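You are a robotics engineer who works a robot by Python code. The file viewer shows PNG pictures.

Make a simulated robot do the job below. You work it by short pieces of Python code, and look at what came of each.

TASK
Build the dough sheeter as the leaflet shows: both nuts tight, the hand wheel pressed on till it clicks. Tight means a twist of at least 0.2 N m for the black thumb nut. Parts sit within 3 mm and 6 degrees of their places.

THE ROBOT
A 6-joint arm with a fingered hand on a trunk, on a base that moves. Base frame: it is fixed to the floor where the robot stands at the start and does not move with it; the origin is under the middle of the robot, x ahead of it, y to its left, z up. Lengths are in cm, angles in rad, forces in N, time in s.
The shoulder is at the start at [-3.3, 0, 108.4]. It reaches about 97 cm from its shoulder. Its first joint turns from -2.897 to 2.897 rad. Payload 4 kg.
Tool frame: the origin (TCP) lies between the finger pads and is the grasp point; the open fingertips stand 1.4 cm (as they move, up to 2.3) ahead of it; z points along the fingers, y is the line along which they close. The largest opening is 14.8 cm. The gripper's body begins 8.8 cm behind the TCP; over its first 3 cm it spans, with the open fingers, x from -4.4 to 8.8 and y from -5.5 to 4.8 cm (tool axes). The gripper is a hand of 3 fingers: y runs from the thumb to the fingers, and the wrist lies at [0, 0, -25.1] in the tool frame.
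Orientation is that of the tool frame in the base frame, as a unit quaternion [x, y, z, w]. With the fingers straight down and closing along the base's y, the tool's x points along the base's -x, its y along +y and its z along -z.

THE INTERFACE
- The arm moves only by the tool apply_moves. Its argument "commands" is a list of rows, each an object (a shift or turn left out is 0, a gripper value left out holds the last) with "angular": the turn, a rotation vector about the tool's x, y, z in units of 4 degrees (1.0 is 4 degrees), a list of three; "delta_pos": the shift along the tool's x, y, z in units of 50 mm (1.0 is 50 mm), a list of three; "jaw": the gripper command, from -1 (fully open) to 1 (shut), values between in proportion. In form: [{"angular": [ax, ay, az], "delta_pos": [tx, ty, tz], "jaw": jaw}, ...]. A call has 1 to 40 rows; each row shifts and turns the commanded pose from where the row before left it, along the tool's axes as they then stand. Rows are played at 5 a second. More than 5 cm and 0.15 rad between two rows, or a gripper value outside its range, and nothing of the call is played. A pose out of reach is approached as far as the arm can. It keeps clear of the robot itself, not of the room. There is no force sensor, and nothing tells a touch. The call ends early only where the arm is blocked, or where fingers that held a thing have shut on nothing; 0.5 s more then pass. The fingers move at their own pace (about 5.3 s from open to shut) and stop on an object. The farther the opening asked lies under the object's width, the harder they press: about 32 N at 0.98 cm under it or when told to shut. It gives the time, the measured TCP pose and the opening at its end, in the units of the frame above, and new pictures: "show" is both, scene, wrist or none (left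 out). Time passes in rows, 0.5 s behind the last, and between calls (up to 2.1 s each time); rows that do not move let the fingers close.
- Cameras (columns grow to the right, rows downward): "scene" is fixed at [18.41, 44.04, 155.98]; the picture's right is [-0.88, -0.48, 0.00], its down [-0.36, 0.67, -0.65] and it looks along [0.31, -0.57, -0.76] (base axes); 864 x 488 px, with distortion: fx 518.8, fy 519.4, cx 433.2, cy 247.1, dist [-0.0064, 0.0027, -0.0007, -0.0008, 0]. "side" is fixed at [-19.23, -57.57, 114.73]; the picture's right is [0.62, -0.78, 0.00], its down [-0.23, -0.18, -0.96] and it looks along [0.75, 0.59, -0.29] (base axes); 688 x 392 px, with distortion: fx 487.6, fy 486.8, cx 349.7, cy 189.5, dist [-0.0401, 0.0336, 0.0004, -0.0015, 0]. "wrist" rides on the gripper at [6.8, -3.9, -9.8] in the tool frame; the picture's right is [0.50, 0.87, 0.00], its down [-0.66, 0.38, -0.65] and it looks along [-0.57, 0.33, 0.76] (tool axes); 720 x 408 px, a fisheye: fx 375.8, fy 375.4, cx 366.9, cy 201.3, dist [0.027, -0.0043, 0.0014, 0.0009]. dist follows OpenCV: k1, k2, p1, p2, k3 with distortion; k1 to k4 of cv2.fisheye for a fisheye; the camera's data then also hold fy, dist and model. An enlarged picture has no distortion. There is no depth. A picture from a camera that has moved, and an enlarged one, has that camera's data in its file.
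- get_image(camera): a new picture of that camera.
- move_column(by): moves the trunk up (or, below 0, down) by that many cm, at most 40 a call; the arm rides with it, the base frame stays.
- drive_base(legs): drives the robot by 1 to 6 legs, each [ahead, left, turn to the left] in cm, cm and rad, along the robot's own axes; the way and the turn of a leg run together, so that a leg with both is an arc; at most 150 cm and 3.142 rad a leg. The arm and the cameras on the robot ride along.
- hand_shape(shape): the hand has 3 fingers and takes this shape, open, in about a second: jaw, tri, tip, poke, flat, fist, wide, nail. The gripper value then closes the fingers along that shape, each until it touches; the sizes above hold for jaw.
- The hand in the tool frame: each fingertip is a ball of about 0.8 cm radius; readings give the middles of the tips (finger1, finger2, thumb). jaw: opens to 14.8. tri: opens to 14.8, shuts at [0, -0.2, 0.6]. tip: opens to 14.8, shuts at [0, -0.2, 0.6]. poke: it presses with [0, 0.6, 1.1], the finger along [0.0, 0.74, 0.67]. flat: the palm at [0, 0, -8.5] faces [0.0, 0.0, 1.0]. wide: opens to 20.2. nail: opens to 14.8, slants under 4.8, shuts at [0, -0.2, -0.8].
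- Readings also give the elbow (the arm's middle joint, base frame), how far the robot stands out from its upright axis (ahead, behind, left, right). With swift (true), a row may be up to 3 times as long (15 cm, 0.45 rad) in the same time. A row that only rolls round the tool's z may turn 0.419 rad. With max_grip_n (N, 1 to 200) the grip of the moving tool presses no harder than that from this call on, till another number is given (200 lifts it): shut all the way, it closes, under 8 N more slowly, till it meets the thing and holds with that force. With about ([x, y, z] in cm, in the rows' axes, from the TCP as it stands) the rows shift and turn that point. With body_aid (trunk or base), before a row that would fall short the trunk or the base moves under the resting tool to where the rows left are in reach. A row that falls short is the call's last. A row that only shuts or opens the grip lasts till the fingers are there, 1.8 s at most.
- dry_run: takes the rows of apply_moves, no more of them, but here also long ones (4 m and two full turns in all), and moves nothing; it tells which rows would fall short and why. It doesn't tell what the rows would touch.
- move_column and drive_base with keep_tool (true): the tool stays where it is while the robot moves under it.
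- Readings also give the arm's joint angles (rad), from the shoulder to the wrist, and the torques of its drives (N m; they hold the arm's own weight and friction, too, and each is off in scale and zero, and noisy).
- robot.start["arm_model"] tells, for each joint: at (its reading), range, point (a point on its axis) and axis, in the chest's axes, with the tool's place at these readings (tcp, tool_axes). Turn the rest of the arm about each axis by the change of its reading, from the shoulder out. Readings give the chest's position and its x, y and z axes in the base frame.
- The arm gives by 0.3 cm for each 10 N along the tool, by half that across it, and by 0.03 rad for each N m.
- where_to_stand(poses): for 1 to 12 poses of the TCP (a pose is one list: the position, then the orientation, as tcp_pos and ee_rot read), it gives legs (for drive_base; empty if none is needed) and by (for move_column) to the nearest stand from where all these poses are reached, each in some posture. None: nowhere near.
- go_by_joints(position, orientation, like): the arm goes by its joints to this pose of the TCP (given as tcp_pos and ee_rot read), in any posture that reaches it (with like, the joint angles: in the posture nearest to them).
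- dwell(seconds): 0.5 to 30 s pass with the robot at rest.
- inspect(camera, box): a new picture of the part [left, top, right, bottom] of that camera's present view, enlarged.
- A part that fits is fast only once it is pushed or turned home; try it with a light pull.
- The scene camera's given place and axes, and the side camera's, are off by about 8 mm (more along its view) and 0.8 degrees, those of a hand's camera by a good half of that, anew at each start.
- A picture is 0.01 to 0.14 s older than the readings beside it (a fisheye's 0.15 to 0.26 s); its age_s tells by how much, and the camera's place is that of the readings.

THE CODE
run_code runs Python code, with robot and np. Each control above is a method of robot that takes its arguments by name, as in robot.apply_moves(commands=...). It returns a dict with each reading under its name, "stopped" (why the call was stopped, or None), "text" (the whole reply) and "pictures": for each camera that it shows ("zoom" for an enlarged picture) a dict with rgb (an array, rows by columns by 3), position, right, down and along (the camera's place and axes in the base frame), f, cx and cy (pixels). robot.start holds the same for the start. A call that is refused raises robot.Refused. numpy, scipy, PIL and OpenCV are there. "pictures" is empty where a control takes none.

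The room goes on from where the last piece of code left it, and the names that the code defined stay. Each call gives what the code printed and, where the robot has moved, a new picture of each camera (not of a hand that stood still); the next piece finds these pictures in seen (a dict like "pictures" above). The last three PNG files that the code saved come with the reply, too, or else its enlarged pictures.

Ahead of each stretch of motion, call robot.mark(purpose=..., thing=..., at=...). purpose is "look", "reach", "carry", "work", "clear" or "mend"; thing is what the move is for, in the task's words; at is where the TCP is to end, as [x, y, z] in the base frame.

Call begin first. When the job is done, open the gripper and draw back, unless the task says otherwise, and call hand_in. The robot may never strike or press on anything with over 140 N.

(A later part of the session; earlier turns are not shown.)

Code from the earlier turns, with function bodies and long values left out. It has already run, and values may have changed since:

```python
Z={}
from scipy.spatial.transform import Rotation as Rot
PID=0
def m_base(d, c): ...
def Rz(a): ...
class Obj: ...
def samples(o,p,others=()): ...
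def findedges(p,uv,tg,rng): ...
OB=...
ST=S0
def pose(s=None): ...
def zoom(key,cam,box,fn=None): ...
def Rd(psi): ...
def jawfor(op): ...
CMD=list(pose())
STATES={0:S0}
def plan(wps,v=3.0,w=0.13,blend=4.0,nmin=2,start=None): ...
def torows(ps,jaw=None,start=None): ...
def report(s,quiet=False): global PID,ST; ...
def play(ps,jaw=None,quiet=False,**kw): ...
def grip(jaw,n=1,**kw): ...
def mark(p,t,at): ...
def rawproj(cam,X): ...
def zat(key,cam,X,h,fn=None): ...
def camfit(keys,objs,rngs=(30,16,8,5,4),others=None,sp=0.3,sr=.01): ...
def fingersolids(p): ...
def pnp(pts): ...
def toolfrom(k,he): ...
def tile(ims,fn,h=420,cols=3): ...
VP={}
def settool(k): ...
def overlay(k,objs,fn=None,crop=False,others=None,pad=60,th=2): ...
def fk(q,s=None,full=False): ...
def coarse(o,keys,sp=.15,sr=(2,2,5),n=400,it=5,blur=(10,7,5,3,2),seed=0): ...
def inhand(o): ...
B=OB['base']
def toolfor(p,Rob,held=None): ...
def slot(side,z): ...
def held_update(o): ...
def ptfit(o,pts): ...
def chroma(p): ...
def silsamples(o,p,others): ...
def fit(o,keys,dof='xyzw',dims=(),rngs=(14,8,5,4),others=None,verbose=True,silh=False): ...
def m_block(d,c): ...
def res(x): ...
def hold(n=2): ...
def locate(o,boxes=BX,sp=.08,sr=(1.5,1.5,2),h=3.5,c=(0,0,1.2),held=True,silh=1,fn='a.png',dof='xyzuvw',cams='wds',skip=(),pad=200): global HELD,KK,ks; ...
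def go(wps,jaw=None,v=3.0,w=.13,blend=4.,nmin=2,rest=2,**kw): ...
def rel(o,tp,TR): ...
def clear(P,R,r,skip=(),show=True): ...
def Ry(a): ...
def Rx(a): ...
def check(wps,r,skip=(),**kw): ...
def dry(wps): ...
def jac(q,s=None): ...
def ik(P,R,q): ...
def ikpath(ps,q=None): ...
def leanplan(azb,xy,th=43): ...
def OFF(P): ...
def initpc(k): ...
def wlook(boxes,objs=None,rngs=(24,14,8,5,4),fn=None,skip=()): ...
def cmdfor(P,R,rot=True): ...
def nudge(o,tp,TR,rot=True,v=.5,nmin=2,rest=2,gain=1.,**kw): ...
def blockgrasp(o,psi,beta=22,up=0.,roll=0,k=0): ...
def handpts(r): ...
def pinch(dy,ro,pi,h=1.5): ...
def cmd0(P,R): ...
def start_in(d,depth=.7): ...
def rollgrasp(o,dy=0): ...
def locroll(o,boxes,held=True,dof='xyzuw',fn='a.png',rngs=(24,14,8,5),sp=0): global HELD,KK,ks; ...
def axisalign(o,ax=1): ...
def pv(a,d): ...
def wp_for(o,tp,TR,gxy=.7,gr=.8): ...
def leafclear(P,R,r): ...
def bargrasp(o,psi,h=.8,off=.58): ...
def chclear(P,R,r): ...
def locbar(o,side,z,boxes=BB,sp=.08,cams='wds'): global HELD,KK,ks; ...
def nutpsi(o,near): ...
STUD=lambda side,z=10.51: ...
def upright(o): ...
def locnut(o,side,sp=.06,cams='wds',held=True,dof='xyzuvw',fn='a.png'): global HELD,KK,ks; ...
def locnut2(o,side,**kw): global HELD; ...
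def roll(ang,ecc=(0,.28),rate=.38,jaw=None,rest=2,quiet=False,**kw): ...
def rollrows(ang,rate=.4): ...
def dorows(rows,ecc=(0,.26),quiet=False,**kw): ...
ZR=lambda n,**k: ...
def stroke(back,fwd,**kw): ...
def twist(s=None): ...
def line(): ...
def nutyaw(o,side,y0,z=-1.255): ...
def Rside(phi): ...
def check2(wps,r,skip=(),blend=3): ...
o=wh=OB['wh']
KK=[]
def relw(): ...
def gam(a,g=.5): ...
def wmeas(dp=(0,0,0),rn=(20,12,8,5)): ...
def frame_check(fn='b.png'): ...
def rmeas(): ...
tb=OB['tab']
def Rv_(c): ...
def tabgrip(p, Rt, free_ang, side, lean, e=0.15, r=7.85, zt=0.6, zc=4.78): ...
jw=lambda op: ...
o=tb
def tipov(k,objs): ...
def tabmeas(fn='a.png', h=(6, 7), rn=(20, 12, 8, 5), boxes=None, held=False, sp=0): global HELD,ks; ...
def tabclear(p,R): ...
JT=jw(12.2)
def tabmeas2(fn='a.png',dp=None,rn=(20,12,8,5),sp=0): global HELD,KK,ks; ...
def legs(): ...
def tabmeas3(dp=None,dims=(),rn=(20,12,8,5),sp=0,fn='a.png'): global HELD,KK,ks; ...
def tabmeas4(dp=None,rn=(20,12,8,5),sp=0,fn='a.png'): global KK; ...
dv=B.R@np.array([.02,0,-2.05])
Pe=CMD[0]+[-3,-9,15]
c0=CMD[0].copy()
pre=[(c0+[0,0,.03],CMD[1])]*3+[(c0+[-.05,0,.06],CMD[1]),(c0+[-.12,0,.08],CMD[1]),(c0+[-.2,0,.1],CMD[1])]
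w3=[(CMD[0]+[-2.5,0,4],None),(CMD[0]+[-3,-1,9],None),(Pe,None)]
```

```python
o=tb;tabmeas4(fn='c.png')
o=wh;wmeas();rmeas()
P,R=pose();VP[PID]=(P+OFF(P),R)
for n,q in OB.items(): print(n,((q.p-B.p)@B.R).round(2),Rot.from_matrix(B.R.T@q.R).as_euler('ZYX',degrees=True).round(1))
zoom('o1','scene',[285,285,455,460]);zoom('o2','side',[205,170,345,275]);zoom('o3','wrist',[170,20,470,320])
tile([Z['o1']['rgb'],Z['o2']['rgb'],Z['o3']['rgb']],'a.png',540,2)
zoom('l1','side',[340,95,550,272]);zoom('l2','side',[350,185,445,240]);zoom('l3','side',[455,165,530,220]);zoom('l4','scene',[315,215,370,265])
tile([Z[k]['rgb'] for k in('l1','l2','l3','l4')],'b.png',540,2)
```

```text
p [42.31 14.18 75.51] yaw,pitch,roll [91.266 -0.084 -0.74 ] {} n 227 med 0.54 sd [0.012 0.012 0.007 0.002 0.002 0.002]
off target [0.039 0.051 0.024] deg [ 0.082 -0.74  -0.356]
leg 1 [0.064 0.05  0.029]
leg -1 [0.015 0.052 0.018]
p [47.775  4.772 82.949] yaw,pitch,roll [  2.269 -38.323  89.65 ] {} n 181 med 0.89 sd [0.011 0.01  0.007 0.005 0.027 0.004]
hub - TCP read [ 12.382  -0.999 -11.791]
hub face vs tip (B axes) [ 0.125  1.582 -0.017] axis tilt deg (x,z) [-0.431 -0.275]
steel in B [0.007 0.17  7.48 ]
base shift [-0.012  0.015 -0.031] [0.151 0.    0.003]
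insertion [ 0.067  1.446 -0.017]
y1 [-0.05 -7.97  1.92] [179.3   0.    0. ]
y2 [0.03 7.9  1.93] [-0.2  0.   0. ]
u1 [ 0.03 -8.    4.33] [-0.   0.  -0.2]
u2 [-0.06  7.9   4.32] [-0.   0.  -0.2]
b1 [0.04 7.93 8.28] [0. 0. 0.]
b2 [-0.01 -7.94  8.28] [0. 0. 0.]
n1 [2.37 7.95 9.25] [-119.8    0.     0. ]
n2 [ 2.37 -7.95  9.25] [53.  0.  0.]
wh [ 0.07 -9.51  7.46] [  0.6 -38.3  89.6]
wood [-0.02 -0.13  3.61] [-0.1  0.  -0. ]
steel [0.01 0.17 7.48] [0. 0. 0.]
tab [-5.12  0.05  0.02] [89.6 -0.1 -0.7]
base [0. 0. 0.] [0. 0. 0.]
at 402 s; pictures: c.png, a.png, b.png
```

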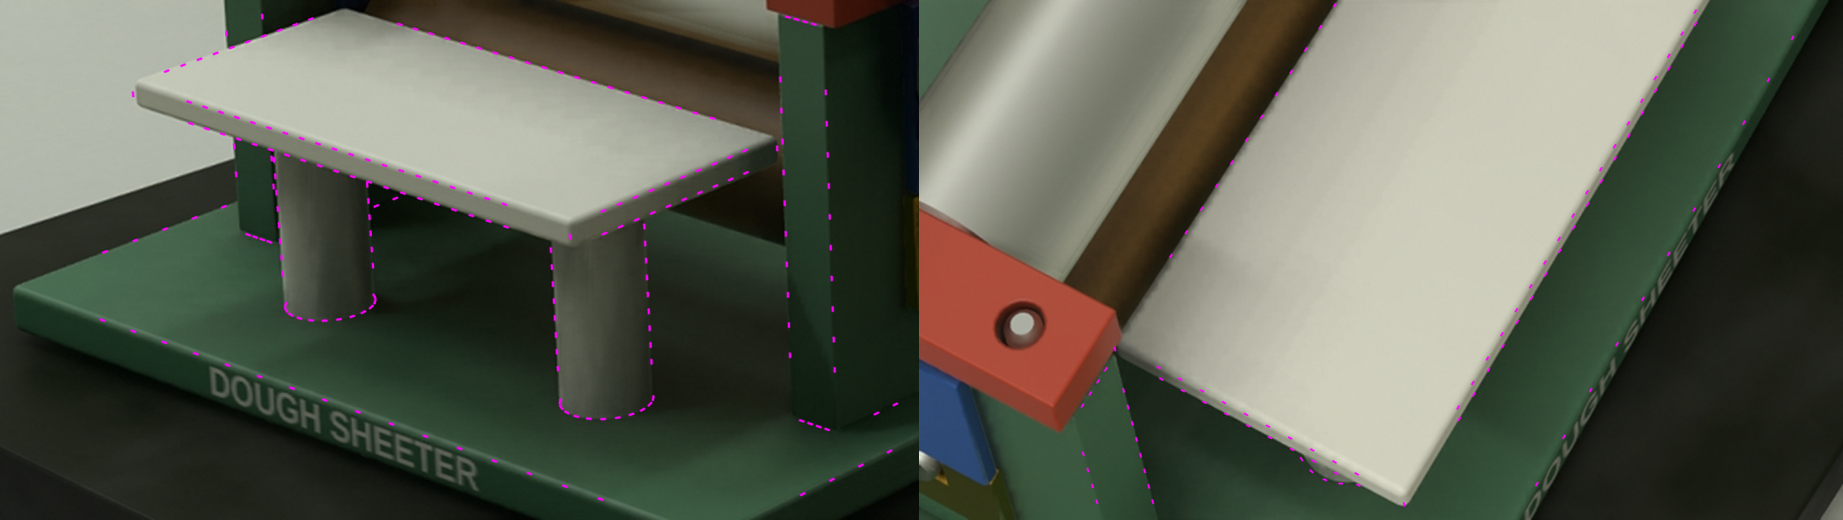

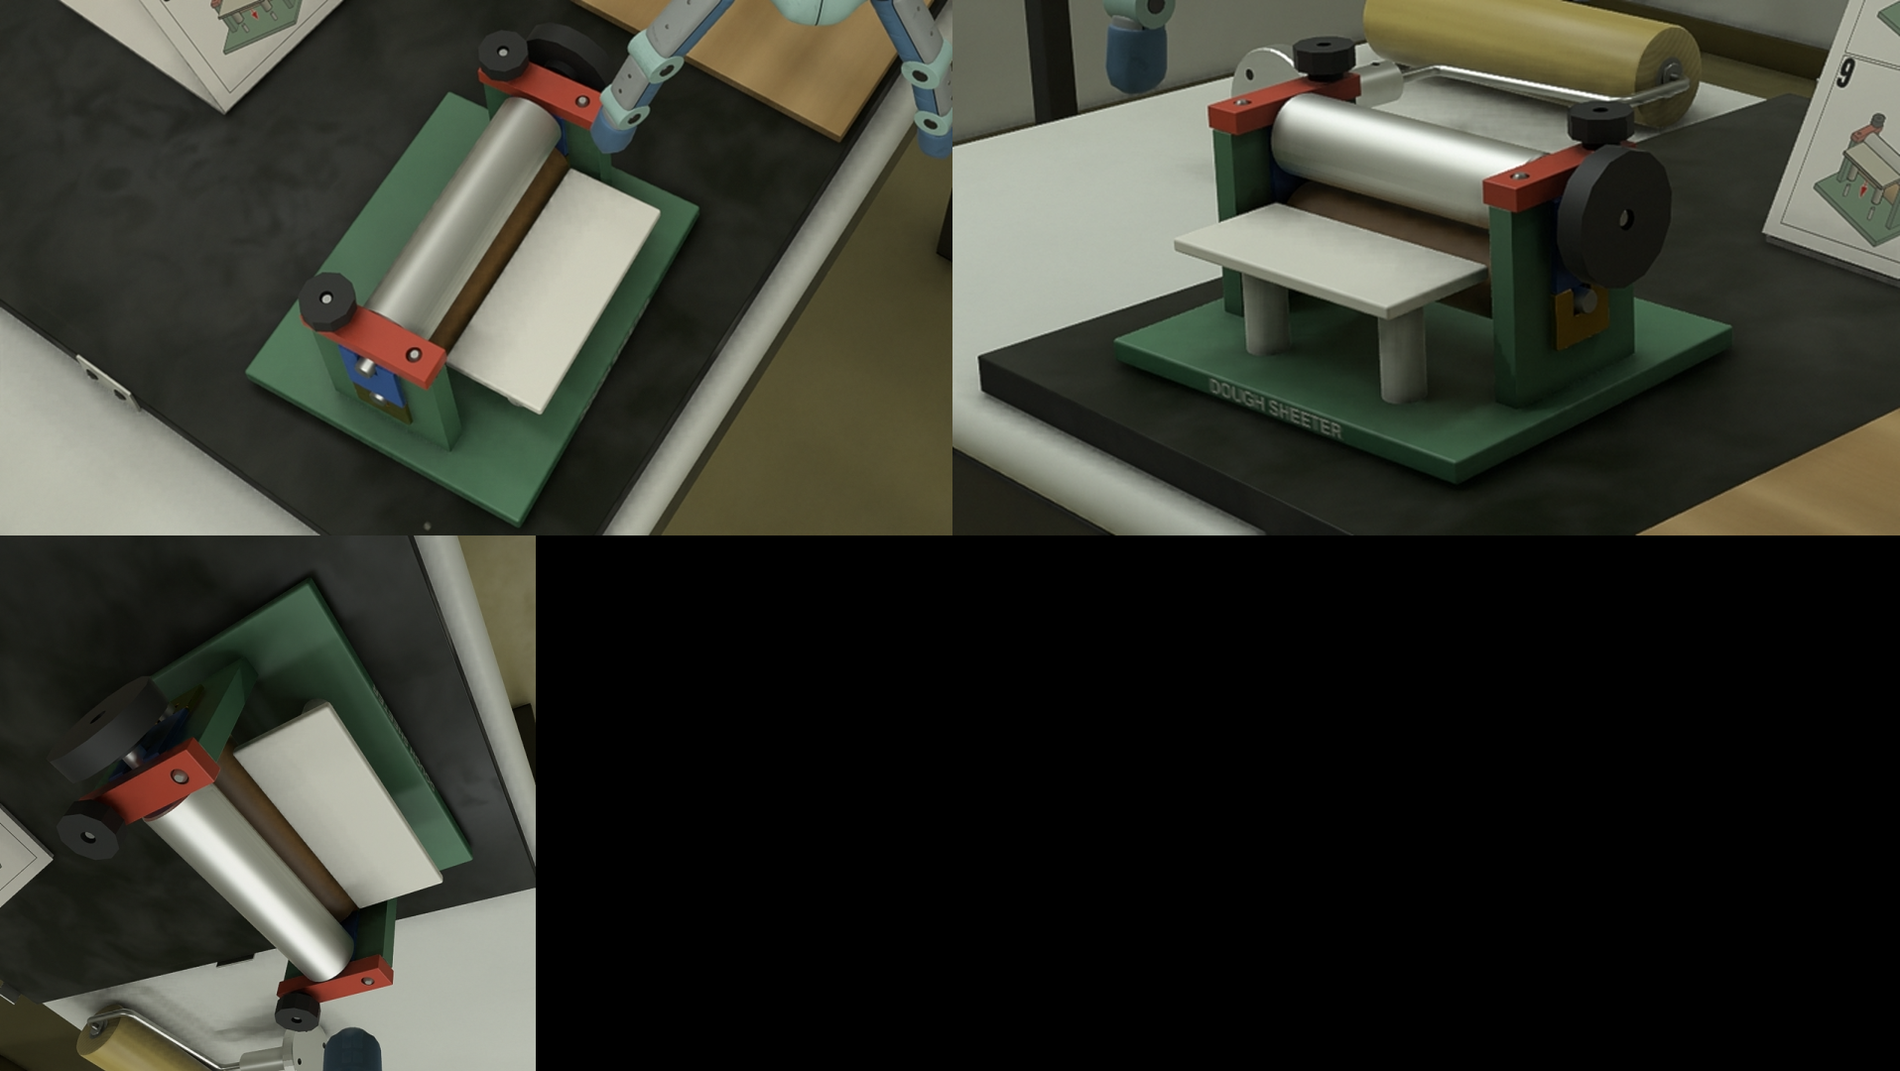

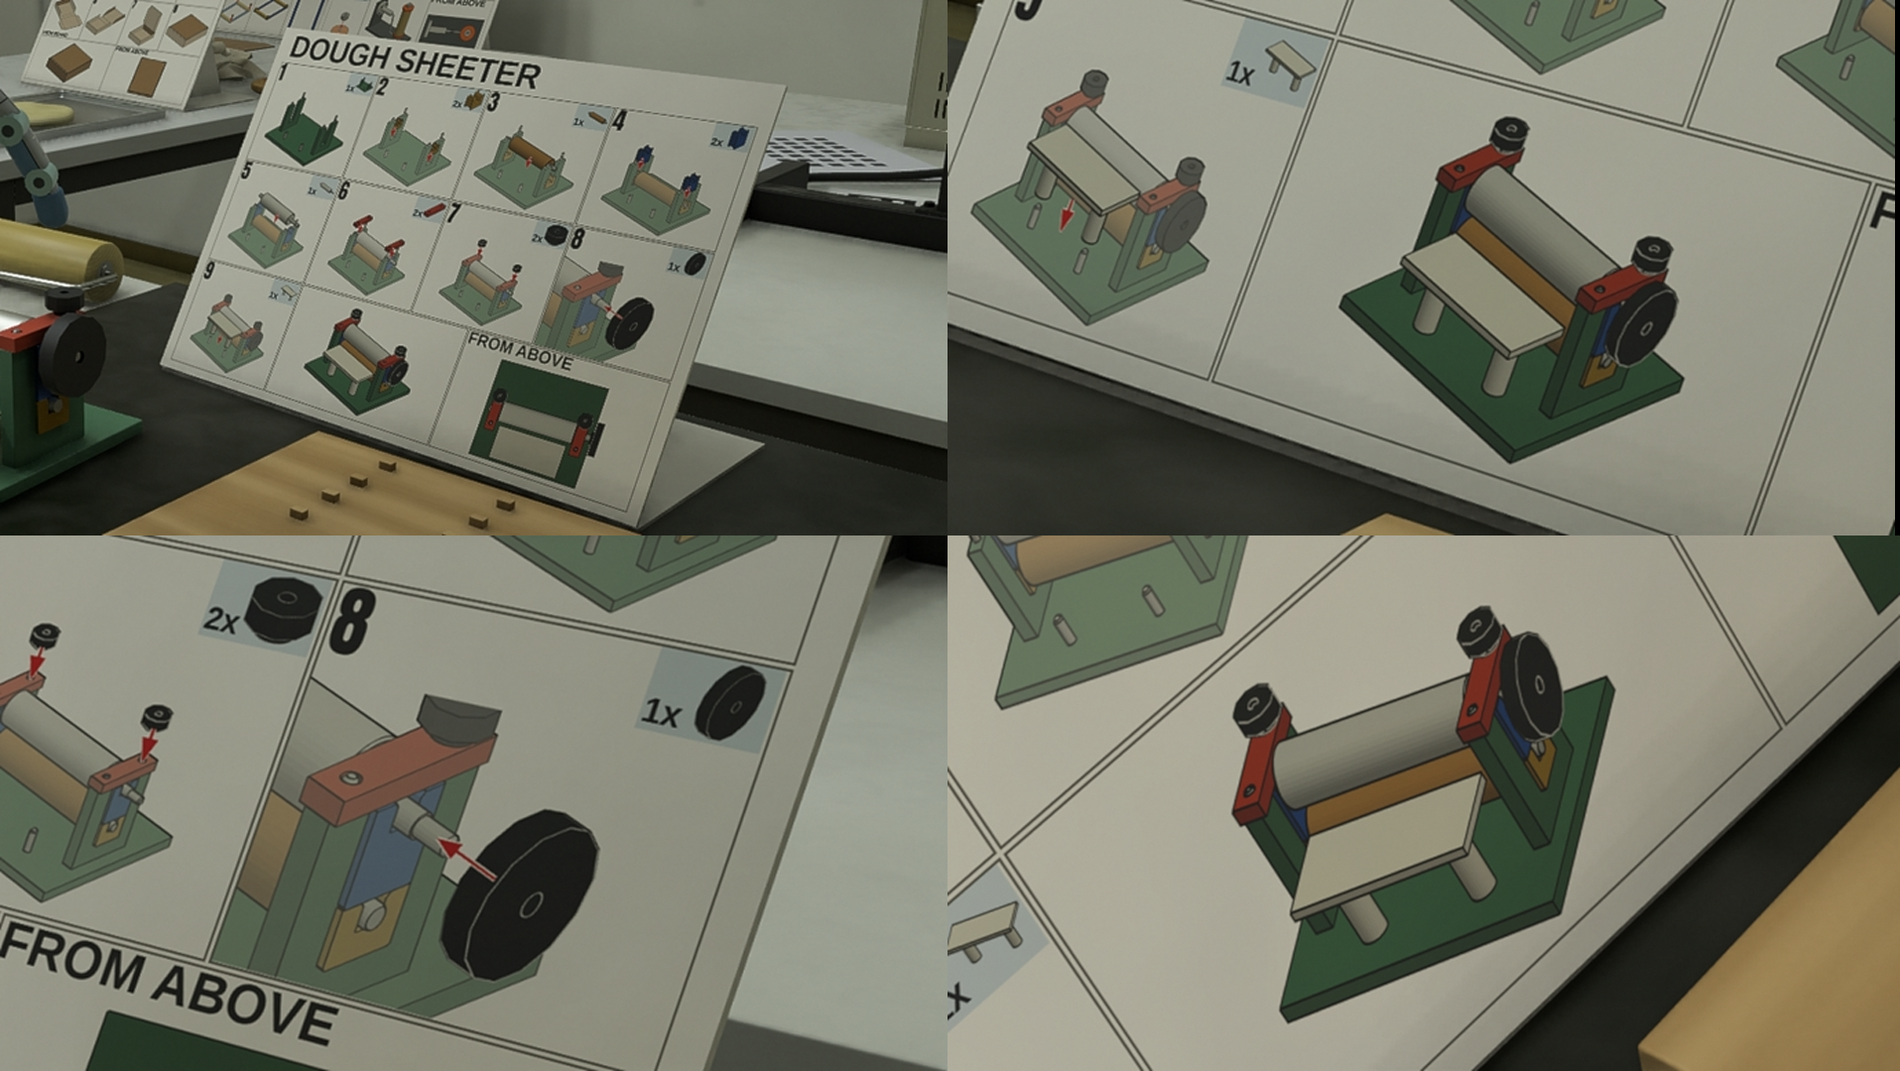

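```python
import os,glob
nutyaw(OB['n1'],1,-118.2);a1=[overlay(k,[OB['n1']]) for k in('qside','qscene')]
nutyaw(OB['n2'],-1,54.7);a2=[overlay(k,[OB['n2']]) for k in('qside','qscene')]
tile(a1+a2,'a.png',400,2)
for k in range(112,154):
    s_=STATES[k];R_=Rot.from_quat(s_['ee_rot']).as_matrix()
    print(k,s_['clock'],s_['tcp_pos'],'yaw %.1f'%np.degrees(np.arctan2(R_[1,0],R_[0,0])),'open',s_['opening'],'t7',s_['joint torques'][-1])
fs=glob.glob('**/*.png',recursive=True);print(os.getcwd(),len(fs),sorted(fs)[:10])
```

```text
p [49.58  22.29  84.741] yaw,pitch,roll [-117.529    0.       0.   ] {} n 172 med 1.0 sd [0.016]
p [50.03   6.393 84.741] yaw,pitch,roll [55.011  0.     0.   ] {} n 166 med 1.27 sd [0.026]
112 247.9 [49.72, 22.51, 87.13] yaw -154.8 open 2.16 t7 -0.01
113 249.3 [49.84, 22.62, 86.73] yaw -154.8 open 2.16 t7 0.0
114 250.8 [49.84, 22.63, 86.22] yaw -154.8 open 2.12 t7 -0.08
115 251.4 [49.83, 22.62, 86.21] yaw -154.8 open 2.1 t7 0.03
116 254.5 [49.65, 23.03, 86.21] yaw -35.3 open 2.03 t7 -0.03
117 263.7 [49.83, 23.08, 85.95] yaw -45.5 open 2.05 t7 0.01
118 273.1 [49.82, 23.05, 85.96] yaw -45.5 open 2.21 t7 -0.03
119 280.9 [49.61, 22.66, 86.04] yaw 145.2 open 2.22 t7 -0.05
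120 281.7 [49.56, 22.67, 86.03] yaw 128.2 open 2.22 t7 0.03
121 282.4 [49.49, 22.71, 86.13] yaw 110.8 open 2.23 t7 -0.02
122 283.2 [49.52, 22.68, 86.1] yaw 93.7 open 2.23 t7 -0.04
123 284.0 [49.52, 22.7, 86.09] yaw 76.4 open 2.22 t7 0.01
124 284.9 [49.45, 22.86, 86.11] yaw 59.5 open 2.23 t7 0.01
125 285.9 [49.5, 22.97, 86.06] yaw 42.1 open 2.22 t7 0.14
126 286.5 [49.51, 22.99, 86.06] yaw 36.6 open 2.22 t7 0.16
127 287.0 [49.5, 23.01, 86.05] yaw 31.1 open 2.22 t7 0.16
128 287.7 [49.54, 23.04, 86.09] yaw 25.2 open 2.22 t7 0.21
129 288.5 [49.43, 23.19, 85.9] yaw 19.6 open 2.23 t7 0.27
130 289.0 [49.45, 23.2, 85.9] yaw 14.2 open 2.23 t7 0.25
131 289.5 [49.46, 23.23, 85.9] yaw 8.1 open 2.22 t7 0.33
132 290.5 [49.72, 23.27, 86.14] yaw 7.8 open 3.93 t7 -0.08
133 296.6 [43.28, -37.95, 76.98] yaw 110.2 open 3.86 t7 -0.06
134 298.3 [43.24, -37.81, 76.2] yaw 110.2 open 2.26 t7 0.01
135 304.0 [50.1, 6.42, 87.67] yaw -164.7 open 2.25 t7 -0.03
136 305.3 [50.34, 6.72, 87.15] yaw -164.7 open 2.25 t7 -0.02
137 306.6 [50.21, 6.93, 86.96] yaw -164.7 open 2.25 t7 -0.04
138 308.3 [50.19, 6.95, 86.21] yaw -164.7 open 2.18 t7 -0.06
139 311.5 [50.03, 6.82, 86.11] yaw -64.3 open 2.35 t7 -0.08
140 321.2 [50.15, 6.82, 86.01] yaw -64.0 open 2.05 t7 0.03
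141 331.4 [50.13, 6.82, 86.04] yaw -64.3 open 2.01 t7 0.01
142 339.5 [50.02, 6.7, 86.15] yaw 67.2 open 2.03 t7 -0.05
143 340.3 [49.98, 6.72, 86.14] yaw 50.2 open 2.03 t7 0.06
144 341.1 [50.02, 6.69, 86.11] yaw 41.7 open 2.03 t7 0.08
145 341.9 [50.02, 6.7, 86.1] yaw 33.0 open 2.04 t7 0.25
146 342.7 [50.0, 6.73, 86.11] yaw 24.5 open 2.04 t7 0.24
147 343.5 [49.98, 6.89, 86.25] yaw 16.1 open 2.07 t7 0.24
148 344.3 [50.03, 6.92, 86.23] yaw 7.5 open 2.06 t7 0.23
149 345.2 [50.34, 6.87, 86.07] yaw -0.9 open 1.95 t7 0.2
150 346.1 [50.36, 6.86, 86.06] yaw -9.5 open 2.02 t7 0.29
151 346.9 [50.38, 6.83, 86.06] yaw -17.9 open 2.01 t7 0.42
152 348.4 [50.18, 6.75, 86.21] yaw -18.6 open 3.93 t7 -0.07
153 351.7 [43.87, -8.99, 76.78] yaw 4.1 open 6.91 t7 0.0
/workdir/runs/start0 1466 ['a.png', 'b.png', 'c.png', 'o1.png', 'pics/000_scene.png', 'pics/000_side.png', 'pics/000_wrist.png', 'pics/001_scene.png', 'pics/001_side.png', 'pics/001_wrist.png']
at 402 s; pictures: a.png
```

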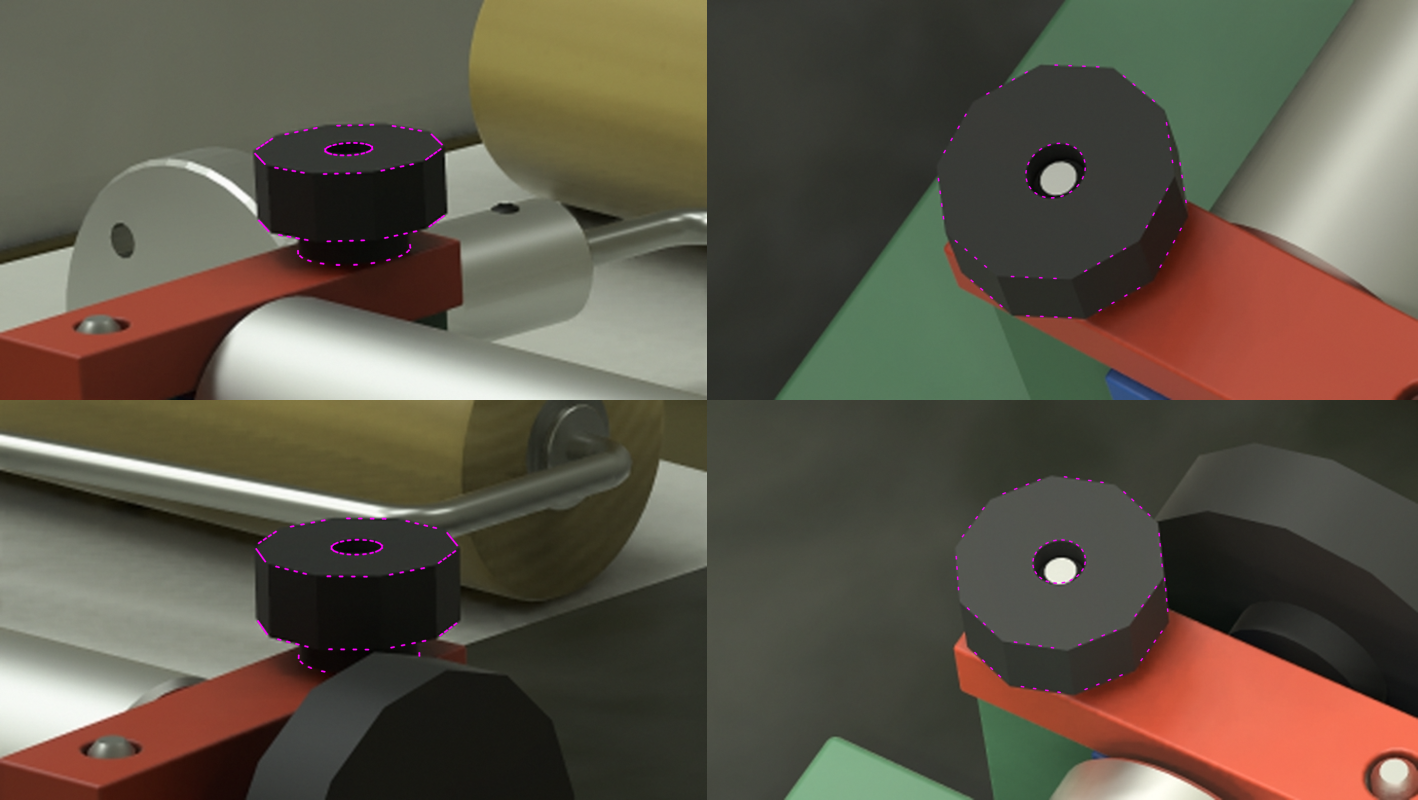

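Request:
hand_in()

```text
Handed in.
```

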